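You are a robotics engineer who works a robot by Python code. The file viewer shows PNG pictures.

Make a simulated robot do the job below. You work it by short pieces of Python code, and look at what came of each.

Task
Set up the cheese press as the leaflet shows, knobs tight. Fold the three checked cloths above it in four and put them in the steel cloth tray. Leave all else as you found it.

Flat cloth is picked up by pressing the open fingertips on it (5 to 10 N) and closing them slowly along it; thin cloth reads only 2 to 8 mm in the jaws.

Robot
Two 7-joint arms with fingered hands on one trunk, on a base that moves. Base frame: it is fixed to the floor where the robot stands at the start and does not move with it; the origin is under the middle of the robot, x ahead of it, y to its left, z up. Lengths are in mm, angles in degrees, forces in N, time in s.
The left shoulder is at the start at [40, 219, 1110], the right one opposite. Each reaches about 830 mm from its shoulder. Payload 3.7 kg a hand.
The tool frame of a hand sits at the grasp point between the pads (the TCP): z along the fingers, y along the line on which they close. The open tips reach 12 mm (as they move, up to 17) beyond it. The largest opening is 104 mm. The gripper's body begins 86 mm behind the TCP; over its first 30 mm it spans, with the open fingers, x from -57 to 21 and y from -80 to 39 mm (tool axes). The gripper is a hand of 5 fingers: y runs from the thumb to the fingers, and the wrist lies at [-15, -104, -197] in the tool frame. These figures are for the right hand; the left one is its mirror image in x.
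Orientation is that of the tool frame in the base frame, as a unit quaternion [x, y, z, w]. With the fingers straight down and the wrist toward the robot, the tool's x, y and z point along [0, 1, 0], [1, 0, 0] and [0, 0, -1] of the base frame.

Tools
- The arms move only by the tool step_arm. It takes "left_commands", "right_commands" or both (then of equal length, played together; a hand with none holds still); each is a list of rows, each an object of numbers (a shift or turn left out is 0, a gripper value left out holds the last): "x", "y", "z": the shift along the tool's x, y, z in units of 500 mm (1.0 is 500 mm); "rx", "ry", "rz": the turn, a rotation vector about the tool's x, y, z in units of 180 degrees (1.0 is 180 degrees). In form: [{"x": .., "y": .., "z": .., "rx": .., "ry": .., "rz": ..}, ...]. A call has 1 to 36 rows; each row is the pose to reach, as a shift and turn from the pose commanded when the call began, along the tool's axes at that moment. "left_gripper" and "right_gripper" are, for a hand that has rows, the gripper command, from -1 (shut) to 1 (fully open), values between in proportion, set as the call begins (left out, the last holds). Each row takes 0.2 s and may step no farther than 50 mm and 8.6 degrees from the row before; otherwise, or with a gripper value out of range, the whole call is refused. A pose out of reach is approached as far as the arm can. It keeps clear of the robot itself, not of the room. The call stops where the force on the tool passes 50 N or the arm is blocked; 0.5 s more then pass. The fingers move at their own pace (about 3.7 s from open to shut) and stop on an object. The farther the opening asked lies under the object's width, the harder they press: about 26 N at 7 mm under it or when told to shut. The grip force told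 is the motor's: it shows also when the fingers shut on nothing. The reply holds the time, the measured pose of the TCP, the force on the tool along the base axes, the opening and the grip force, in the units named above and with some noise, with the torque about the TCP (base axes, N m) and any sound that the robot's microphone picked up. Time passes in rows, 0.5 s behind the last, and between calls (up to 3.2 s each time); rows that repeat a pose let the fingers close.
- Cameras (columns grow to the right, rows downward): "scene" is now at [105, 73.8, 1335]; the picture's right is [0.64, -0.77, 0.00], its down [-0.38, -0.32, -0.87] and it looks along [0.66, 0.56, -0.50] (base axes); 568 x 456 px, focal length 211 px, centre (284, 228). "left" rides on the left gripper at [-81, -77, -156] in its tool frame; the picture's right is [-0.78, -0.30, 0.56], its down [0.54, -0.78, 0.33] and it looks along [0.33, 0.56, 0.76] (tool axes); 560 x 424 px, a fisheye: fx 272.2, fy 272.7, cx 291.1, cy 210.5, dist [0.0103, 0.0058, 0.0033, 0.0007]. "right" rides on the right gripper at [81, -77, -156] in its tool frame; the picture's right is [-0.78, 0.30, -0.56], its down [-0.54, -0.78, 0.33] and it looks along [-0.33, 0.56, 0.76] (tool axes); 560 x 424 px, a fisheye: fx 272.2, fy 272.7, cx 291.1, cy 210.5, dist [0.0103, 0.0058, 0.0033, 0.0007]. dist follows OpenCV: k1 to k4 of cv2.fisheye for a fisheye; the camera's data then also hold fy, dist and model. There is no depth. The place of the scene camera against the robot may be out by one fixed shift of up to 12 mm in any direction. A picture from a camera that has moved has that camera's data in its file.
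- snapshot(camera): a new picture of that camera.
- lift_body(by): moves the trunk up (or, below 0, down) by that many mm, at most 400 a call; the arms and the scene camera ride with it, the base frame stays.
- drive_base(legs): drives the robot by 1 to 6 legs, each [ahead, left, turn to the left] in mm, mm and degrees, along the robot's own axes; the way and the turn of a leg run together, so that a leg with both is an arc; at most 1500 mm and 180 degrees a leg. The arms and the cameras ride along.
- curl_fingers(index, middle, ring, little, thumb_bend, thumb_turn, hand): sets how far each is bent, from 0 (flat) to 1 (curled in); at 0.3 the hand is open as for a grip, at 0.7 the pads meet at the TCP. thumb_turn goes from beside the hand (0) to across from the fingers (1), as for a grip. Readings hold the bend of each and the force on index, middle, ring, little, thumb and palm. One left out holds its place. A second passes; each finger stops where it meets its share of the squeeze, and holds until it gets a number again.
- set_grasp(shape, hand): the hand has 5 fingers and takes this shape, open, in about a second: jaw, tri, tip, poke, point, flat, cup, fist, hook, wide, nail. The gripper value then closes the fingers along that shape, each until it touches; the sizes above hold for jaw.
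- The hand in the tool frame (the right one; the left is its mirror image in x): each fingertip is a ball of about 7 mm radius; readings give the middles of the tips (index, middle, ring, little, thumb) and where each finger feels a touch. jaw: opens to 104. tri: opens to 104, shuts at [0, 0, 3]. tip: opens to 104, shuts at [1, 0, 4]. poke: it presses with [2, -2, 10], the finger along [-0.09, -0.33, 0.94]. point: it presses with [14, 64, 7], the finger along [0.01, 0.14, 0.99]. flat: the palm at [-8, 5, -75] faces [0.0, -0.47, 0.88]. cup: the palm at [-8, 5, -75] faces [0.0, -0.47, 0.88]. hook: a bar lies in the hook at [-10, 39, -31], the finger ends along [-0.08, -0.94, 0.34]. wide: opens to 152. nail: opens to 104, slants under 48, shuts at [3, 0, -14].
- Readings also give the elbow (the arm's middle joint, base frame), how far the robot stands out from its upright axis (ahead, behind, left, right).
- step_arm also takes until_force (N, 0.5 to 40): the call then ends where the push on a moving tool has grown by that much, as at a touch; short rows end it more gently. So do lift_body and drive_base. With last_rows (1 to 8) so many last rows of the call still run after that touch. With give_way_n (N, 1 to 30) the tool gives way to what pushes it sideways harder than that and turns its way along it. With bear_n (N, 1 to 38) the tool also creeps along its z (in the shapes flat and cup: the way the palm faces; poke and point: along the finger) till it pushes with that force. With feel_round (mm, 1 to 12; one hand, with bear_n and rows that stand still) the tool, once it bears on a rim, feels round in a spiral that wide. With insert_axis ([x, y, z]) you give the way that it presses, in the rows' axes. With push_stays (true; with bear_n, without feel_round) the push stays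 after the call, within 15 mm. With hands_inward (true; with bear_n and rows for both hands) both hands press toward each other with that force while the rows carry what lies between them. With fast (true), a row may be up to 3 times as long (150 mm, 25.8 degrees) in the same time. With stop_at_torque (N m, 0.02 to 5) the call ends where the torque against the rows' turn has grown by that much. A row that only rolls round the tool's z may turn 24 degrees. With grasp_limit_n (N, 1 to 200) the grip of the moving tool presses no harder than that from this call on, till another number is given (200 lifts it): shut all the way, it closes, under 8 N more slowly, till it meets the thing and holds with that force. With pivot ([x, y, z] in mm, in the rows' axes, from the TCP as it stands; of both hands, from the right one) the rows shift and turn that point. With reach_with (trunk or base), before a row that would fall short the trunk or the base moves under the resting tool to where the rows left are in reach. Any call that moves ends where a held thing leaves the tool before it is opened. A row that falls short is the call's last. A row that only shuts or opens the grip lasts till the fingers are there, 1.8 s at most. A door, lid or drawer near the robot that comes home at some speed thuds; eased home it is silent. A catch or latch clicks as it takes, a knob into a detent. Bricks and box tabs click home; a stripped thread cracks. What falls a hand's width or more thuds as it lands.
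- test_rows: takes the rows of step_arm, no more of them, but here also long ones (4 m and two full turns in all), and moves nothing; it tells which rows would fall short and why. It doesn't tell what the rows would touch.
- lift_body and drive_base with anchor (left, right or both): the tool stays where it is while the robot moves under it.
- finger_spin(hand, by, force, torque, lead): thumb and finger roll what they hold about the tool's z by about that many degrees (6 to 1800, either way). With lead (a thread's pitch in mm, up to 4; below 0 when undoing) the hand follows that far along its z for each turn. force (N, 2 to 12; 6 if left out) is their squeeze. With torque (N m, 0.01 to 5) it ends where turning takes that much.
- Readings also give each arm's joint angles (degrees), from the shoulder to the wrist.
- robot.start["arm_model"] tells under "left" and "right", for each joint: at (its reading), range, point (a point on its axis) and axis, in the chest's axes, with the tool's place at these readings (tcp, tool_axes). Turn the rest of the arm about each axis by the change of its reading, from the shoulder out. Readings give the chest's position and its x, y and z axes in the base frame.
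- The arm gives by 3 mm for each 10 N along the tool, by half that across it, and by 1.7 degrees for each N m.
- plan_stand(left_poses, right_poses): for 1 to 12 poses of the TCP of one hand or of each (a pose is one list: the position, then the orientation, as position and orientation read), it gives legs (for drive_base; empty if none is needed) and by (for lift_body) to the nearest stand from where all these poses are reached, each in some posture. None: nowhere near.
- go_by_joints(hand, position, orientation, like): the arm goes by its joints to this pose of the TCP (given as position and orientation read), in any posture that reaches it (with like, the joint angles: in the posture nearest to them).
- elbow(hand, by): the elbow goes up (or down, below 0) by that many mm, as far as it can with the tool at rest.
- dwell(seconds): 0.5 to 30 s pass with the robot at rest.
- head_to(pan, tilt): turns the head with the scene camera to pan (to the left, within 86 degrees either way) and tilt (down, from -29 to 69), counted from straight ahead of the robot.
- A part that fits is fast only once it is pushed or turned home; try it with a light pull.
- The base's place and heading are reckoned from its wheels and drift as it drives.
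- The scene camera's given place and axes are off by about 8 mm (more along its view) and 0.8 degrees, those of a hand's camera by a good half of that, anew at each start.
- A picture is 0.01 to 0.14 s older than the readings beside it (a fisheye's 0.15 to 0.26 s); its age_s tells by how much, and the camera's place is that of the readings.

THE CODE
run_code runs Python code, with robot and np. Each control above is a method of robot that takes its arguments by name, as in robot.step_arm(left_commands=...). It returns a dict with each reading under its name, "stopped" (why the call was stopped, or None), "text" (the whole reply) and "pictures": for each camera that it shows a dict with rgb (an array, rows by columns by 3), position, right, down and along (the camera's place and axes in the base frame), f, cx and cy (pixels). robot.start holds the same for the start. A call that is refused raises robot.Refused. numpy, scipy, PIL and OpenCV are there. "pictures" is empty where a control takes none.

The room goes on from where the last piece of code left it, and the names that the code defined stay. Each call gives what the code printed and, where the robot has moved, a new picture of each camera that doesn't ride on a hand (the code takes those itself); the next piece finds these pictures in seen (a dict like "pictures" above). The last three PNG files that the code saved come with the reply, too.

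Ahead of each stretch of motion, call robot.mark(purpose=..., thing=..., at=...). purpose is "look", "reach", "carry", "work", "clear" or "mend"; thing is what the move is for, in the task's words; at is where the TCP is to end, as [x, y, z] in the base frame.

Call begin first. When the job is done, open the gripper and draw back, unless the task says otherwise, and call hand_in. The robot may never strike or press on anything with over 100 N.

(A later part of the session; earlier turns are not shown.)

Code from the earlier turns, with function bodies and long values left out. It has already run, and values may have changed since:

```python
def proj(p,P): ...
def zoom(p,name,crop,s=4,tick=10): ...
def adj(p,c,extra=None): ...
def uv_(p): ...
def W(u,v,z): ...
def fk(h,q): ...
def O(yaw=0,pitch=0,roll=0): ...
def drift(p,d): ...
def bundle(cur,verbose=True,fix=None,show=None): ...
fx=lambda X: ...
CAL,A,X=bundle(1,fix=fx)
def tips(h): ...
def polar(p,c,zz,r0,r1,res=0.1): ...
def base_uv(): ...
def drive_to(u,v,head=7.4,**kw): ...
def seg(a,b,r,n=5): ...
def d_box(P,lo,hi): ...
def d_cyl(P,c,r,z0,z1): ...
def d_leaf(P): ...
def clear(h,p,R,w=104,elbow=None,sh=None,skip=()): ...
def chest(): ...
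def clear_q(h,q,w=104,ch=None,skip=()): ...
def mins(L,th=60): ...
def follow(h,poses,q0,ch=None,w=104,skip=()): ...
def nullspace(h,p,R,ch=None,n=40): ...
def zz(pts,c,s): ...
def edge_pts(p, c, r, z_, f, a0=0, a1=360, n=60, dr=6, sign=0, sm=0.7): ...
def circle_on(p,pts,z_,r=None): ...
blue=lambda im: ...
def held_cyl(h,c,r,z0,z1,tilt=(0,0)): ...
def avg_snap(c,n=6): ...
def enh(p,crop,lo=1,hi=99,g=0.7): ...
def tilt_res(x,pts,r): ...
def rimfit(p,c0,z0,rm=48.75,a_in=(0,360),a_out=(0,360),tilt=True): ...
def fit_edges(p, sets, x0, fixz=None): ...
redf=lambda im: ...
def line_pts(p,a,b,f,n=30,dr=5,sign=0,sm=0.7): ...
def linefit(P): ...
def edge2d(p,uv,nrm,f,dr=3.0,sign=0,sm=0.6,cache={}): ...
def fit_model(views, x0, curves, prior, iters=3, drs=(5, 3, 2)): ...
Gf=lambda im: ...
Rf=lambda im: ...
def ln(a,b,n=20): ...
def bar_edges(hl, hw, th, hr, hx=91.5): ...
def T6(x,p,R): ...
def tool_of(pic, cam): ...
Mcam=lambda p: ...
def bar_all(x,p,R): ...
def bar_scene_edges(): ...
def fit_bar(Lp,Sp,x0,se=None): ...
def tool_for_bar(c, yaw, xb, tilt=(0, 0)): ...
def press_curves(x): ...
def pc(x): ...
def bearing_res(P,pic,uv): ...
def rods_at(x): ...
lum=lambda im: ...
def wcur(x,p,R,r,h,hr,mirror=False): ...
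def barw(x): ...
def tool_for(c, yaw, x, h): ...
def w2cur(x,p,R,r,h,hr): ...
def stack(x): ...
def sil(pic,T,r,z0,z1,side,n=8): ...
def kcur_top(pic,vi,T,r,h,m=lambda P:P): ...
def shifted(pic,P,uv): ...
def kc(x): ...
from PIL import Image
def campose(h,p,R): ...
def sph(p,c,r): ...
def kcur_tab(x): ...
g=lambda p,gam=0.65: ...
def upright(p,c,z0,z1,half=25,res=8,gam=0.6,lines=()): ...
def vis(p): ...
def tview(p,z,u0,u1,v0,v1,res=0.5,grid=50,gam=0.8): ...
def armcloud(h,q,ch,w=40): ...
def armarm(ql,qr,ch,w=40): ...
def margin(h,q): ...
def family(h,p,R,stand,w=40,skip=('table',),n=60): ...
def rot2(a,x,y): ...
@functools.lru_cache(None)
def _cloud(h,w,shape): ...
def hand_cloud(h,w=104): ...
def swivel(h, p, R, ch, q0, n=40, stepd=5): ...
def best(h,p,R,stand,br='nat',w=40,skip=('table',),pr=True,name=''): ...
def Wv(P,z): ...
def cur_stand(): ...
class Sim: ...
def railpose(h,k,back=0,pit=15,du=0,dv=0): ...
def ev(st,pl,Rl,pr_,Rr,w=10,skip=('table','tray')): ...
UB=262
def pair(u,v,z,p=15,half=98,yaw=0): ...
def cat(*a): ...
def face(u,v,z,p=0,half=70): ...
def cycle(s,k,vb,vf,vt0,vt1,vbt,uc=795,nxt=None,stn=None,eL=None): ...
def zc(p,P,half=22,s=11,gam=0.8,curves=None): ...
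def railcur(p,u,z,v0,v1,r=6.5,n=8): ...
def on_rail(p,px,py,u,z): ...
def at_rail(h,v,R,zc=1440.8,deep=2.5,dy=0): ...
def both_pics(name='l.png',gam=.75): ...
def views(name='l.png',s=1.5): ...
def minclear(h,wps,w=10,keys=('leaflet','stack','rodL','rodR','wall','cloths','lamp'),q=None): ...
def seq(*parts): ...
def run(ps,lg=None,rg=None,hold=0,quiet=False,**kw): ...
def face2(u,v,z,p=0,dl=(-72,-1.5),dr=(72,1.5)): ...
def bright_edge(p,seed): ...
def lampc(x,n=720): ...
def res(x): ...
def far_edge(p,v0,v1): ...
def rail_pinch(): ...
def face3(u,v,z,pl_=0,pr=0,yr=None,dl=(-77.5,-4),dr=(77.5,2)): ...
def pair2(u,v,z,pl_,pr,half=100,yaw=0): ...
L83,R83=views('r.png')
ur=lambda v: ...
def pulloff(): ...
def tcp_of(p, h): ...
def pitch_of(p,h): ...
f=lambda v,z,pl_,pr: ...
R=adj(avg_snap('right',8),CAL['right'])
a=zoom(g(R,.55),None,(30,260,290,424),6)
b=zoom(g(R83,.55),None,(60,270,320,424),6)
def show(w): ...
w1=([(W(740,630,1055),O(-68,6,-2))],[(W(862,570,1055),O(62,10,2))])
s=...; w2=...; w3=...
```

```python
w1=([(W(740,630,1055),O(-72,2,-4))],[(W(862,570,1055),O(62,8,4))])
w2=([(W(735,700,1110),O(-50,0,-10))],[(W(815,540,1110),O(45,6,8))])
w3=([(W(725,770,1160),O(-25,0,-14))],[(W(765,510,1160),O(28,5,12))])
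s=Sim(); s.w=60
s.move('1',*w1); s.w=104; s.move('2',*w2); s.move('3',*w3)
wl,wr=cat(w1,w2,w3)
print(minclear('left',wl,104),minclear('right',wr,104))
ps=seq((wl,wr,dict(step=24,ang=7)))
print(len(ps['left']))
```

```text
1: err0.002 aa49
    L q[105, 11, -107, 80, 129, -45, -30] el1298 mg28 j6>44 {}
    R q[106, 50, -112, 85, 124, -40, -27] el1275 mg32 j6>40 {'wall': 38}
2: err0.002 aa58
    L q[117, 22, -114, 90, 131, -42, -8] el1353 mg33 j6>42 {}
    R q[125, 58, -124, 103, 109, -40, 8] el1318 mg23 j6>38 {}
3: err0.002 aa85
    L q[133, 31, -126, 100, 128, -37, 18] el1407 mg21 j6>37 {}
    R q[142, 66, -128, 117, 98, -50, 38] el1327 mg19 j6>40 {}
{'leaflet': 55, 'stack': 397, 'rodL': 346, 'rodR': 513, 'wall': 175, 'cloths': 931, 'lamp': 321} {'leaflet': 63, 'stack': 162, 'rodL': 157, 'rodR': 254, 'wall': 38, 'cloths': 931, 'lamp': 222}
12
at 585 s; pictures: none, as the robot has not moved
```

```python
robot.mark(purpose='clear',thing='steel cloth tray',at=[float(x) for x in wr[-1][0]])
r=run(ps,lg=1,rg=1,hold=3)
L=adj(avg_snap('left',4),CAL['left']); R=adj(avg_snap('right',4),CAL['right'])
Image.fromarray(np.hstack([L['rgb'],R['rgb']]).astype(np.uint8)).resize((1680,636),Image.LANCZOS).save('l.png')
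Image.fromarray(np.hstack([tview(L,868,680,960,440,780,0.4,grid=20,gam=.7),tview(R,868,680,960,440,780,0.4,grid=20,gam=.7)])).save('t.png')
Lf,Rf=L,R
print(r['text'])
```

```text
t 589.1 stopped: None
left p [620.4, 858.7, 1159.5] y [ 0.95 -0.3  -0.  ] z [-0.08 -0.23 -0.97] F [0.2, -0.1, 0.0] T [0.02, 0.04, -0.01] w 96.9 gf 0.1 ff [0.1, 0.0, 0.1, 0.1, 0.0, 0.1] q [133.6, 30.0, -126.4, 98.8, 130.0, -37.0, 16.4] el [285.0, 1086.9, 1409.1]
right p [692.6, 605.1, 1160.2] y [0.81 0.58 0.09] z [-0.05  0.22 -0.98] F [-0.2, 0.1, 0.2] T [-0.02, -0.02, -0.01] w 102.4 gf 0.1 ff [0.0, 0.0, 0.0, 0.1, 0.0, 0.0] q [137.8, 67.3, -122.8, 116.5, 96.6, -52.0, 37.5] el [482.9, 234.1, 1317.2]
  >> left joints allow a turn about the tool's z of: [110.0, -150.0]
  >> right joints allow a turn about the tool's z of: [170.0, -180.0]
clock: 589.1
left_position: [620.4, 858.7, 1159.5]
left_orientation: [0.8, 0.587, -0.102, 0.072]
left_contact_force: [0.2, -0.1, 0.0]
left_mean force: [0.17, 0.15, -0.16]
left_torque: [0.02, 0.04, -0.01]
left_grip_width: 96.9
left_gripper_force: 0.1
left_shape: tri
left_bend: [0.31, 0.3, 0.95, 0.96, 0.34, 0.98]
left_finger forces: [0.1, 0.0, 0.1, 0.1, 0.0, 0.1]
left_fingertips: [[-8.8, 56.3, 2.7], [9.2, 58.3, 3.6], [24.7, -7.8, -55.7], [35.5, -7.5, -61.9], [-0.1, -59.6, 1.1]]
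left_joint angles: [133.6, 30.0, -126.4, 98.8, 130.0, -37.0, 16.4]
left_elbow: [285.0, 1086.9, 1409.1]
right_position: [692.6, 605.1, 1160.2]
right_orientation: [0.451, 0.886, 0.085, -0.072]
right_contact_force: [-0.2, 0.1, 0.2]
right_mean force: [-0.11, 0.23, 0.27]
right_torque: [-0.02, -0.02, -0.01]
right_grip_width: 102.4
right_gripper_force: 0.1
right_shape: tri
right_bend: [0.3, 0.3, 0.95, 0.96, 0.31, 0.97]
right_finger forces: [0.0, 0.0, 0.0, 0.1, 0.0, 0.0]
right_fingertips: [[9.4, 58.1, 3.3], [-9.3, 57.5, 4.5], [-25.1, -7.2, -54.8], [-35.2, -8.9, -62.0], [-0.5, -60.5, 2.1]]
right_joint angles: [137.8, 67.3, -122.8, 116.5, 96.6, -52.0, 37.5]
right_elbow: [482.9, 234.1, 1317.2]
left joints allow a turn about the tool's z of: [110.0, -150.0]
right joints allow a turn about the tool's z of: [170.0, -180.0]
trunk travel left (down, up): [-459.0, 12.0]
robot x, y, heading: [176.3, 657.8, 20.9]
stands out: [570.0, 300.0, 440.0, 580.0]
chest position: [178.2, 657.8, 1222.0]
chest axes: [[0.9369, 0.3497, -0.0022], [-0.3497, 0.9369, 0.0009], [0.0024, -0.0001, 1.0]]
head pan, tilt: [-3.0, 47.9]
at 589 s; pictures: scene, l.png, t.png
```

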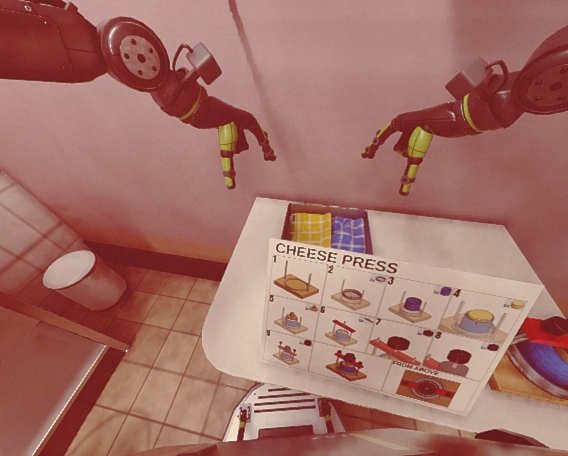

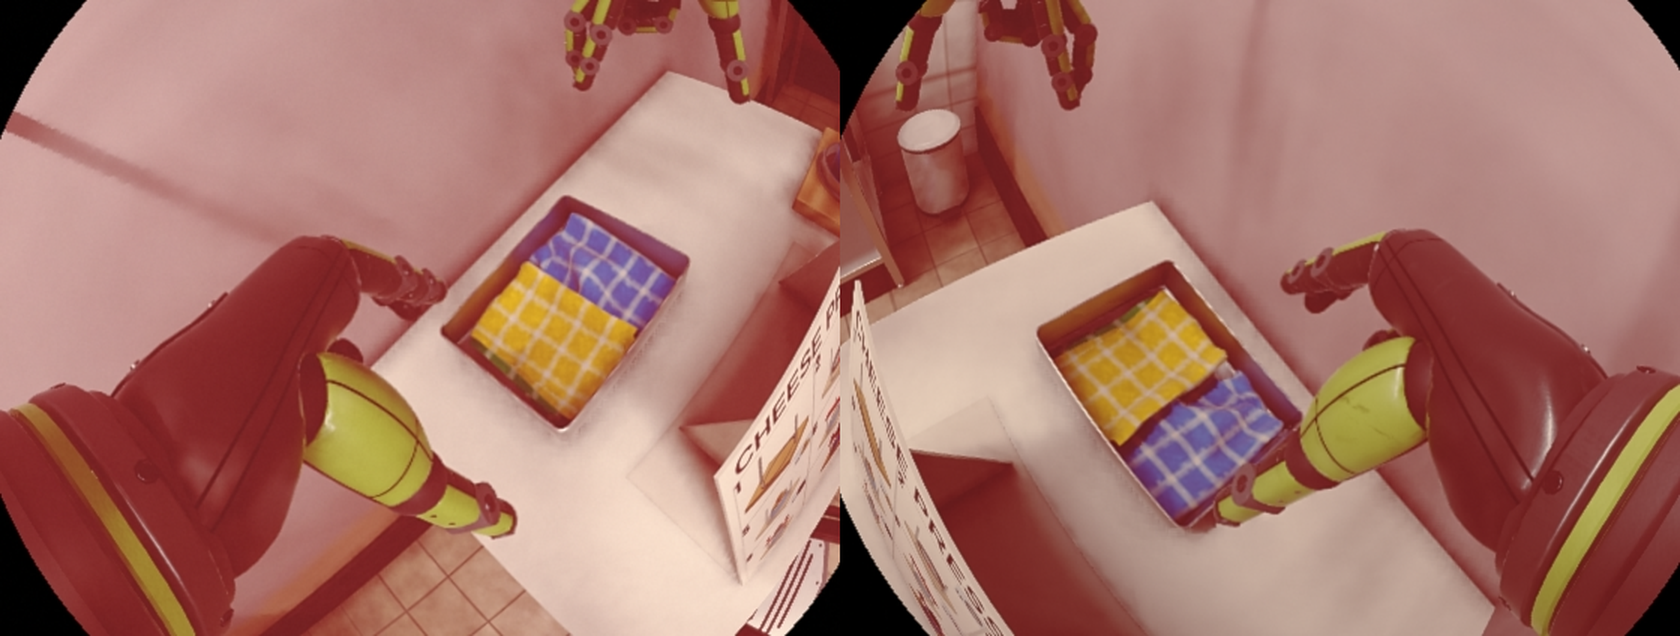

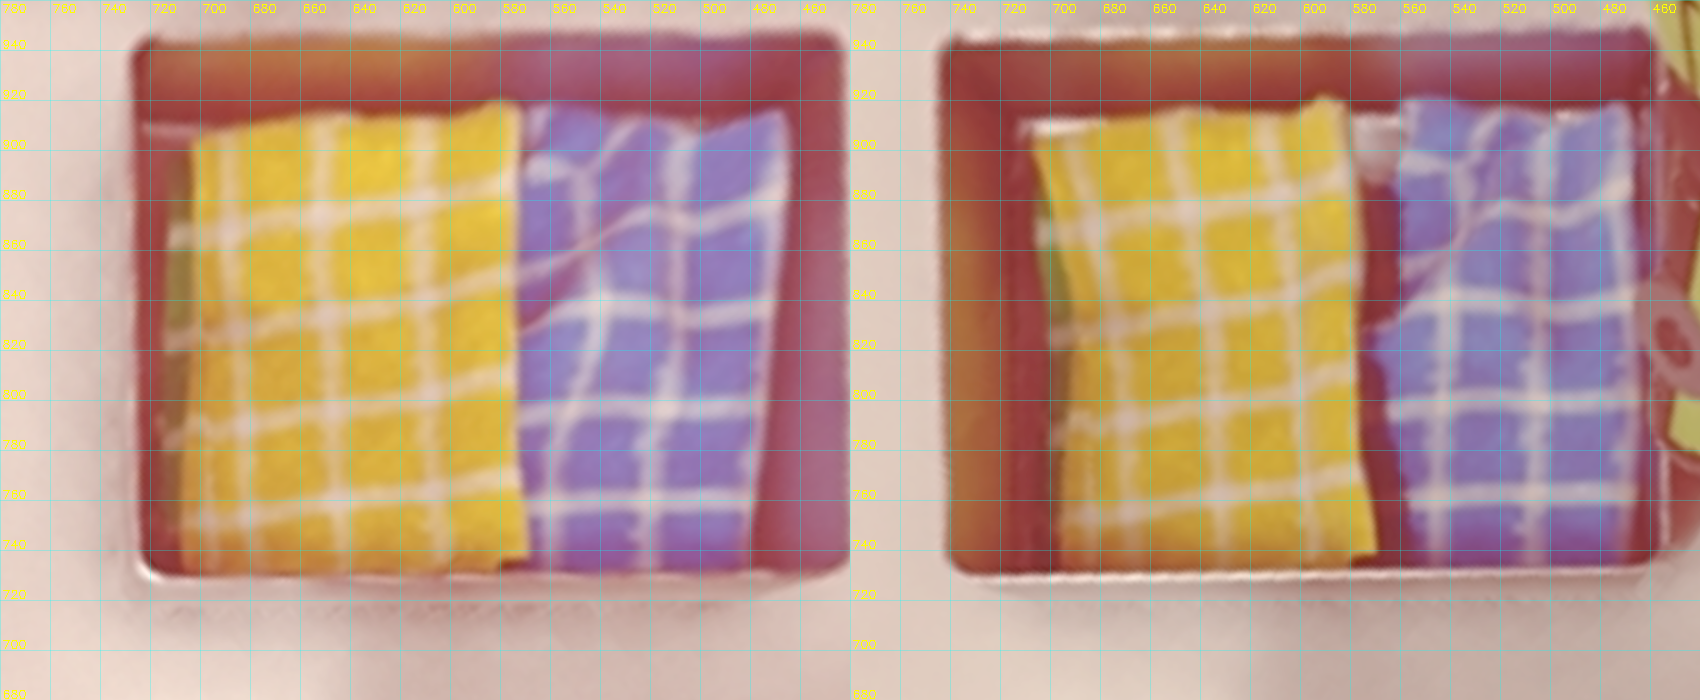

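```python
S=avg_snap('scene',8)
a=zoom(g(S,.8),None,(255,230,568,430),5)
Image.fromarray(a).save('l.png')
# cloth heights by stereo
def px_of(p,u,v,z):
    return proj(p,W(u,v,z)) if 'proj' in globals() else None
oL=np.array(Lf['position']); oR=np.array(Rf['position'])
def st(a,b):
    A=np.zeros((3,3));B=np.zeros(3)
    for o,x in ((oL,W(*a,868)),(oR,W(*b,868))):
        d=(x-o)/np.linalg.norm(x-o); M=np.eye(3)-np.outer(d,d); A+=M; B+=M@o
    return np.round(uv_(np.linalg.solve(A,B)))
print('rim',st((730,722),(733,740)),st((945,724),(942,742)))
print('yellow',st((918,578),(920,590)),st((738,569),(739,570)),st((903,703),(904,707)),st((840,610),(843,605)))
print('blue',st((838,541),(842,540)),st((915,467),(917,471)))
```

```text
rim [726. 725. 897.] [924. 727. 898.]
yellow [907. 586. 888.] [738. 570. 870.] [900. 704. 875.] [845. 607. 859.]
blue [841. 540. 867.] [912. 472. 876.]
at 592 s; pictures: l.png
```

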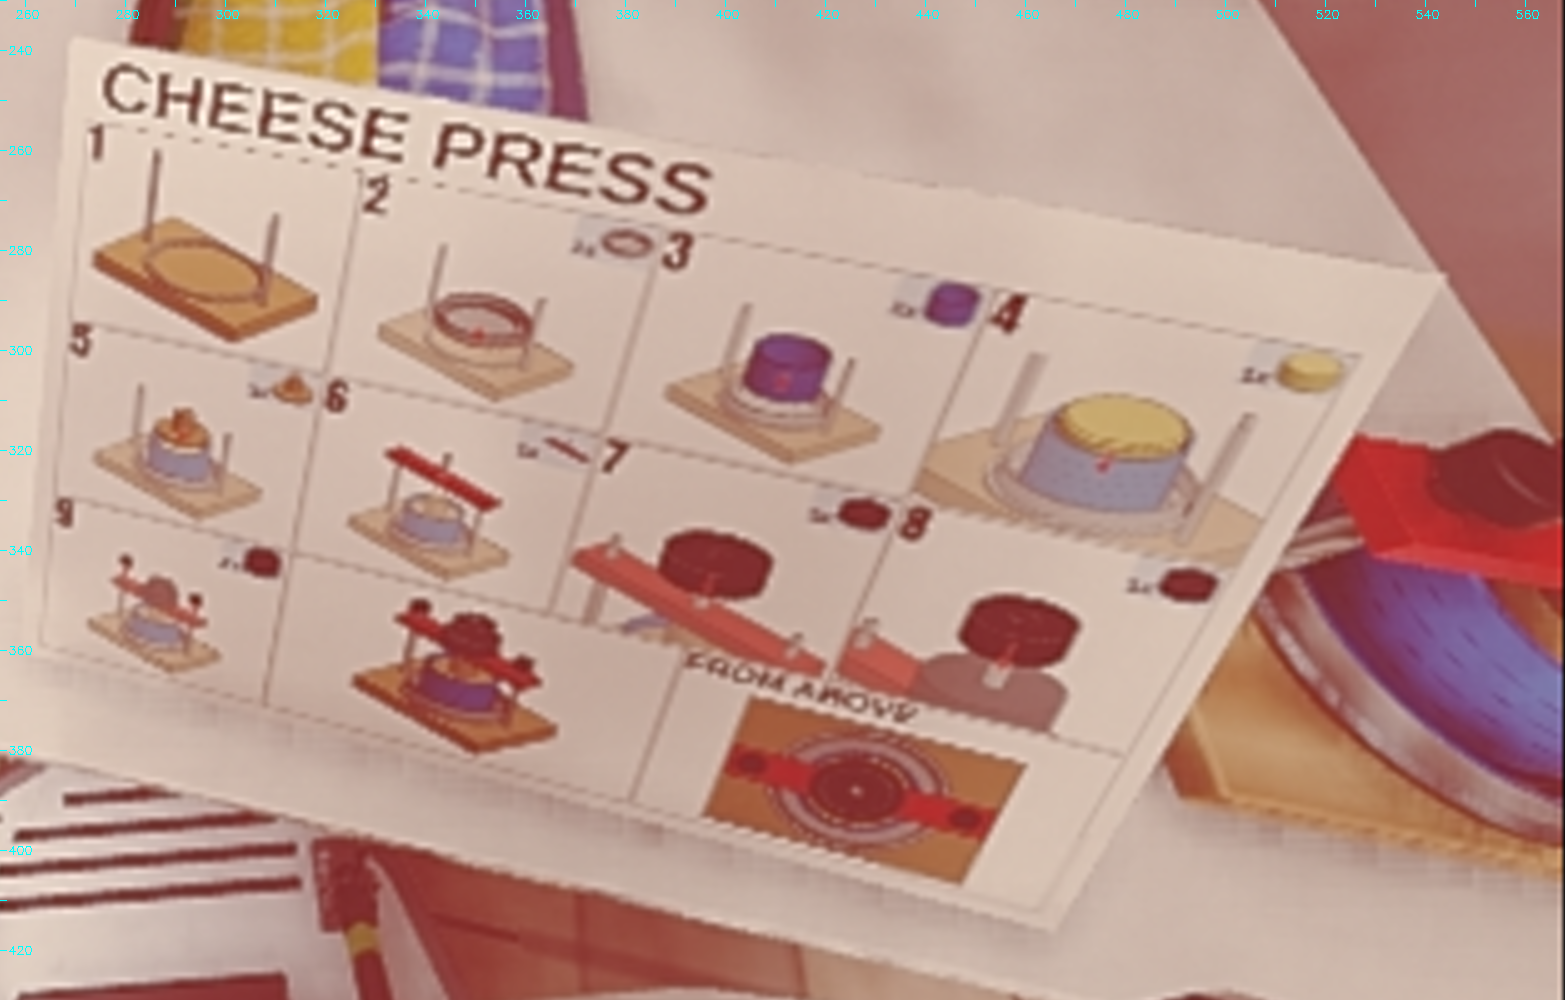

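Request:
hand_in()

```text
Handed in.
```

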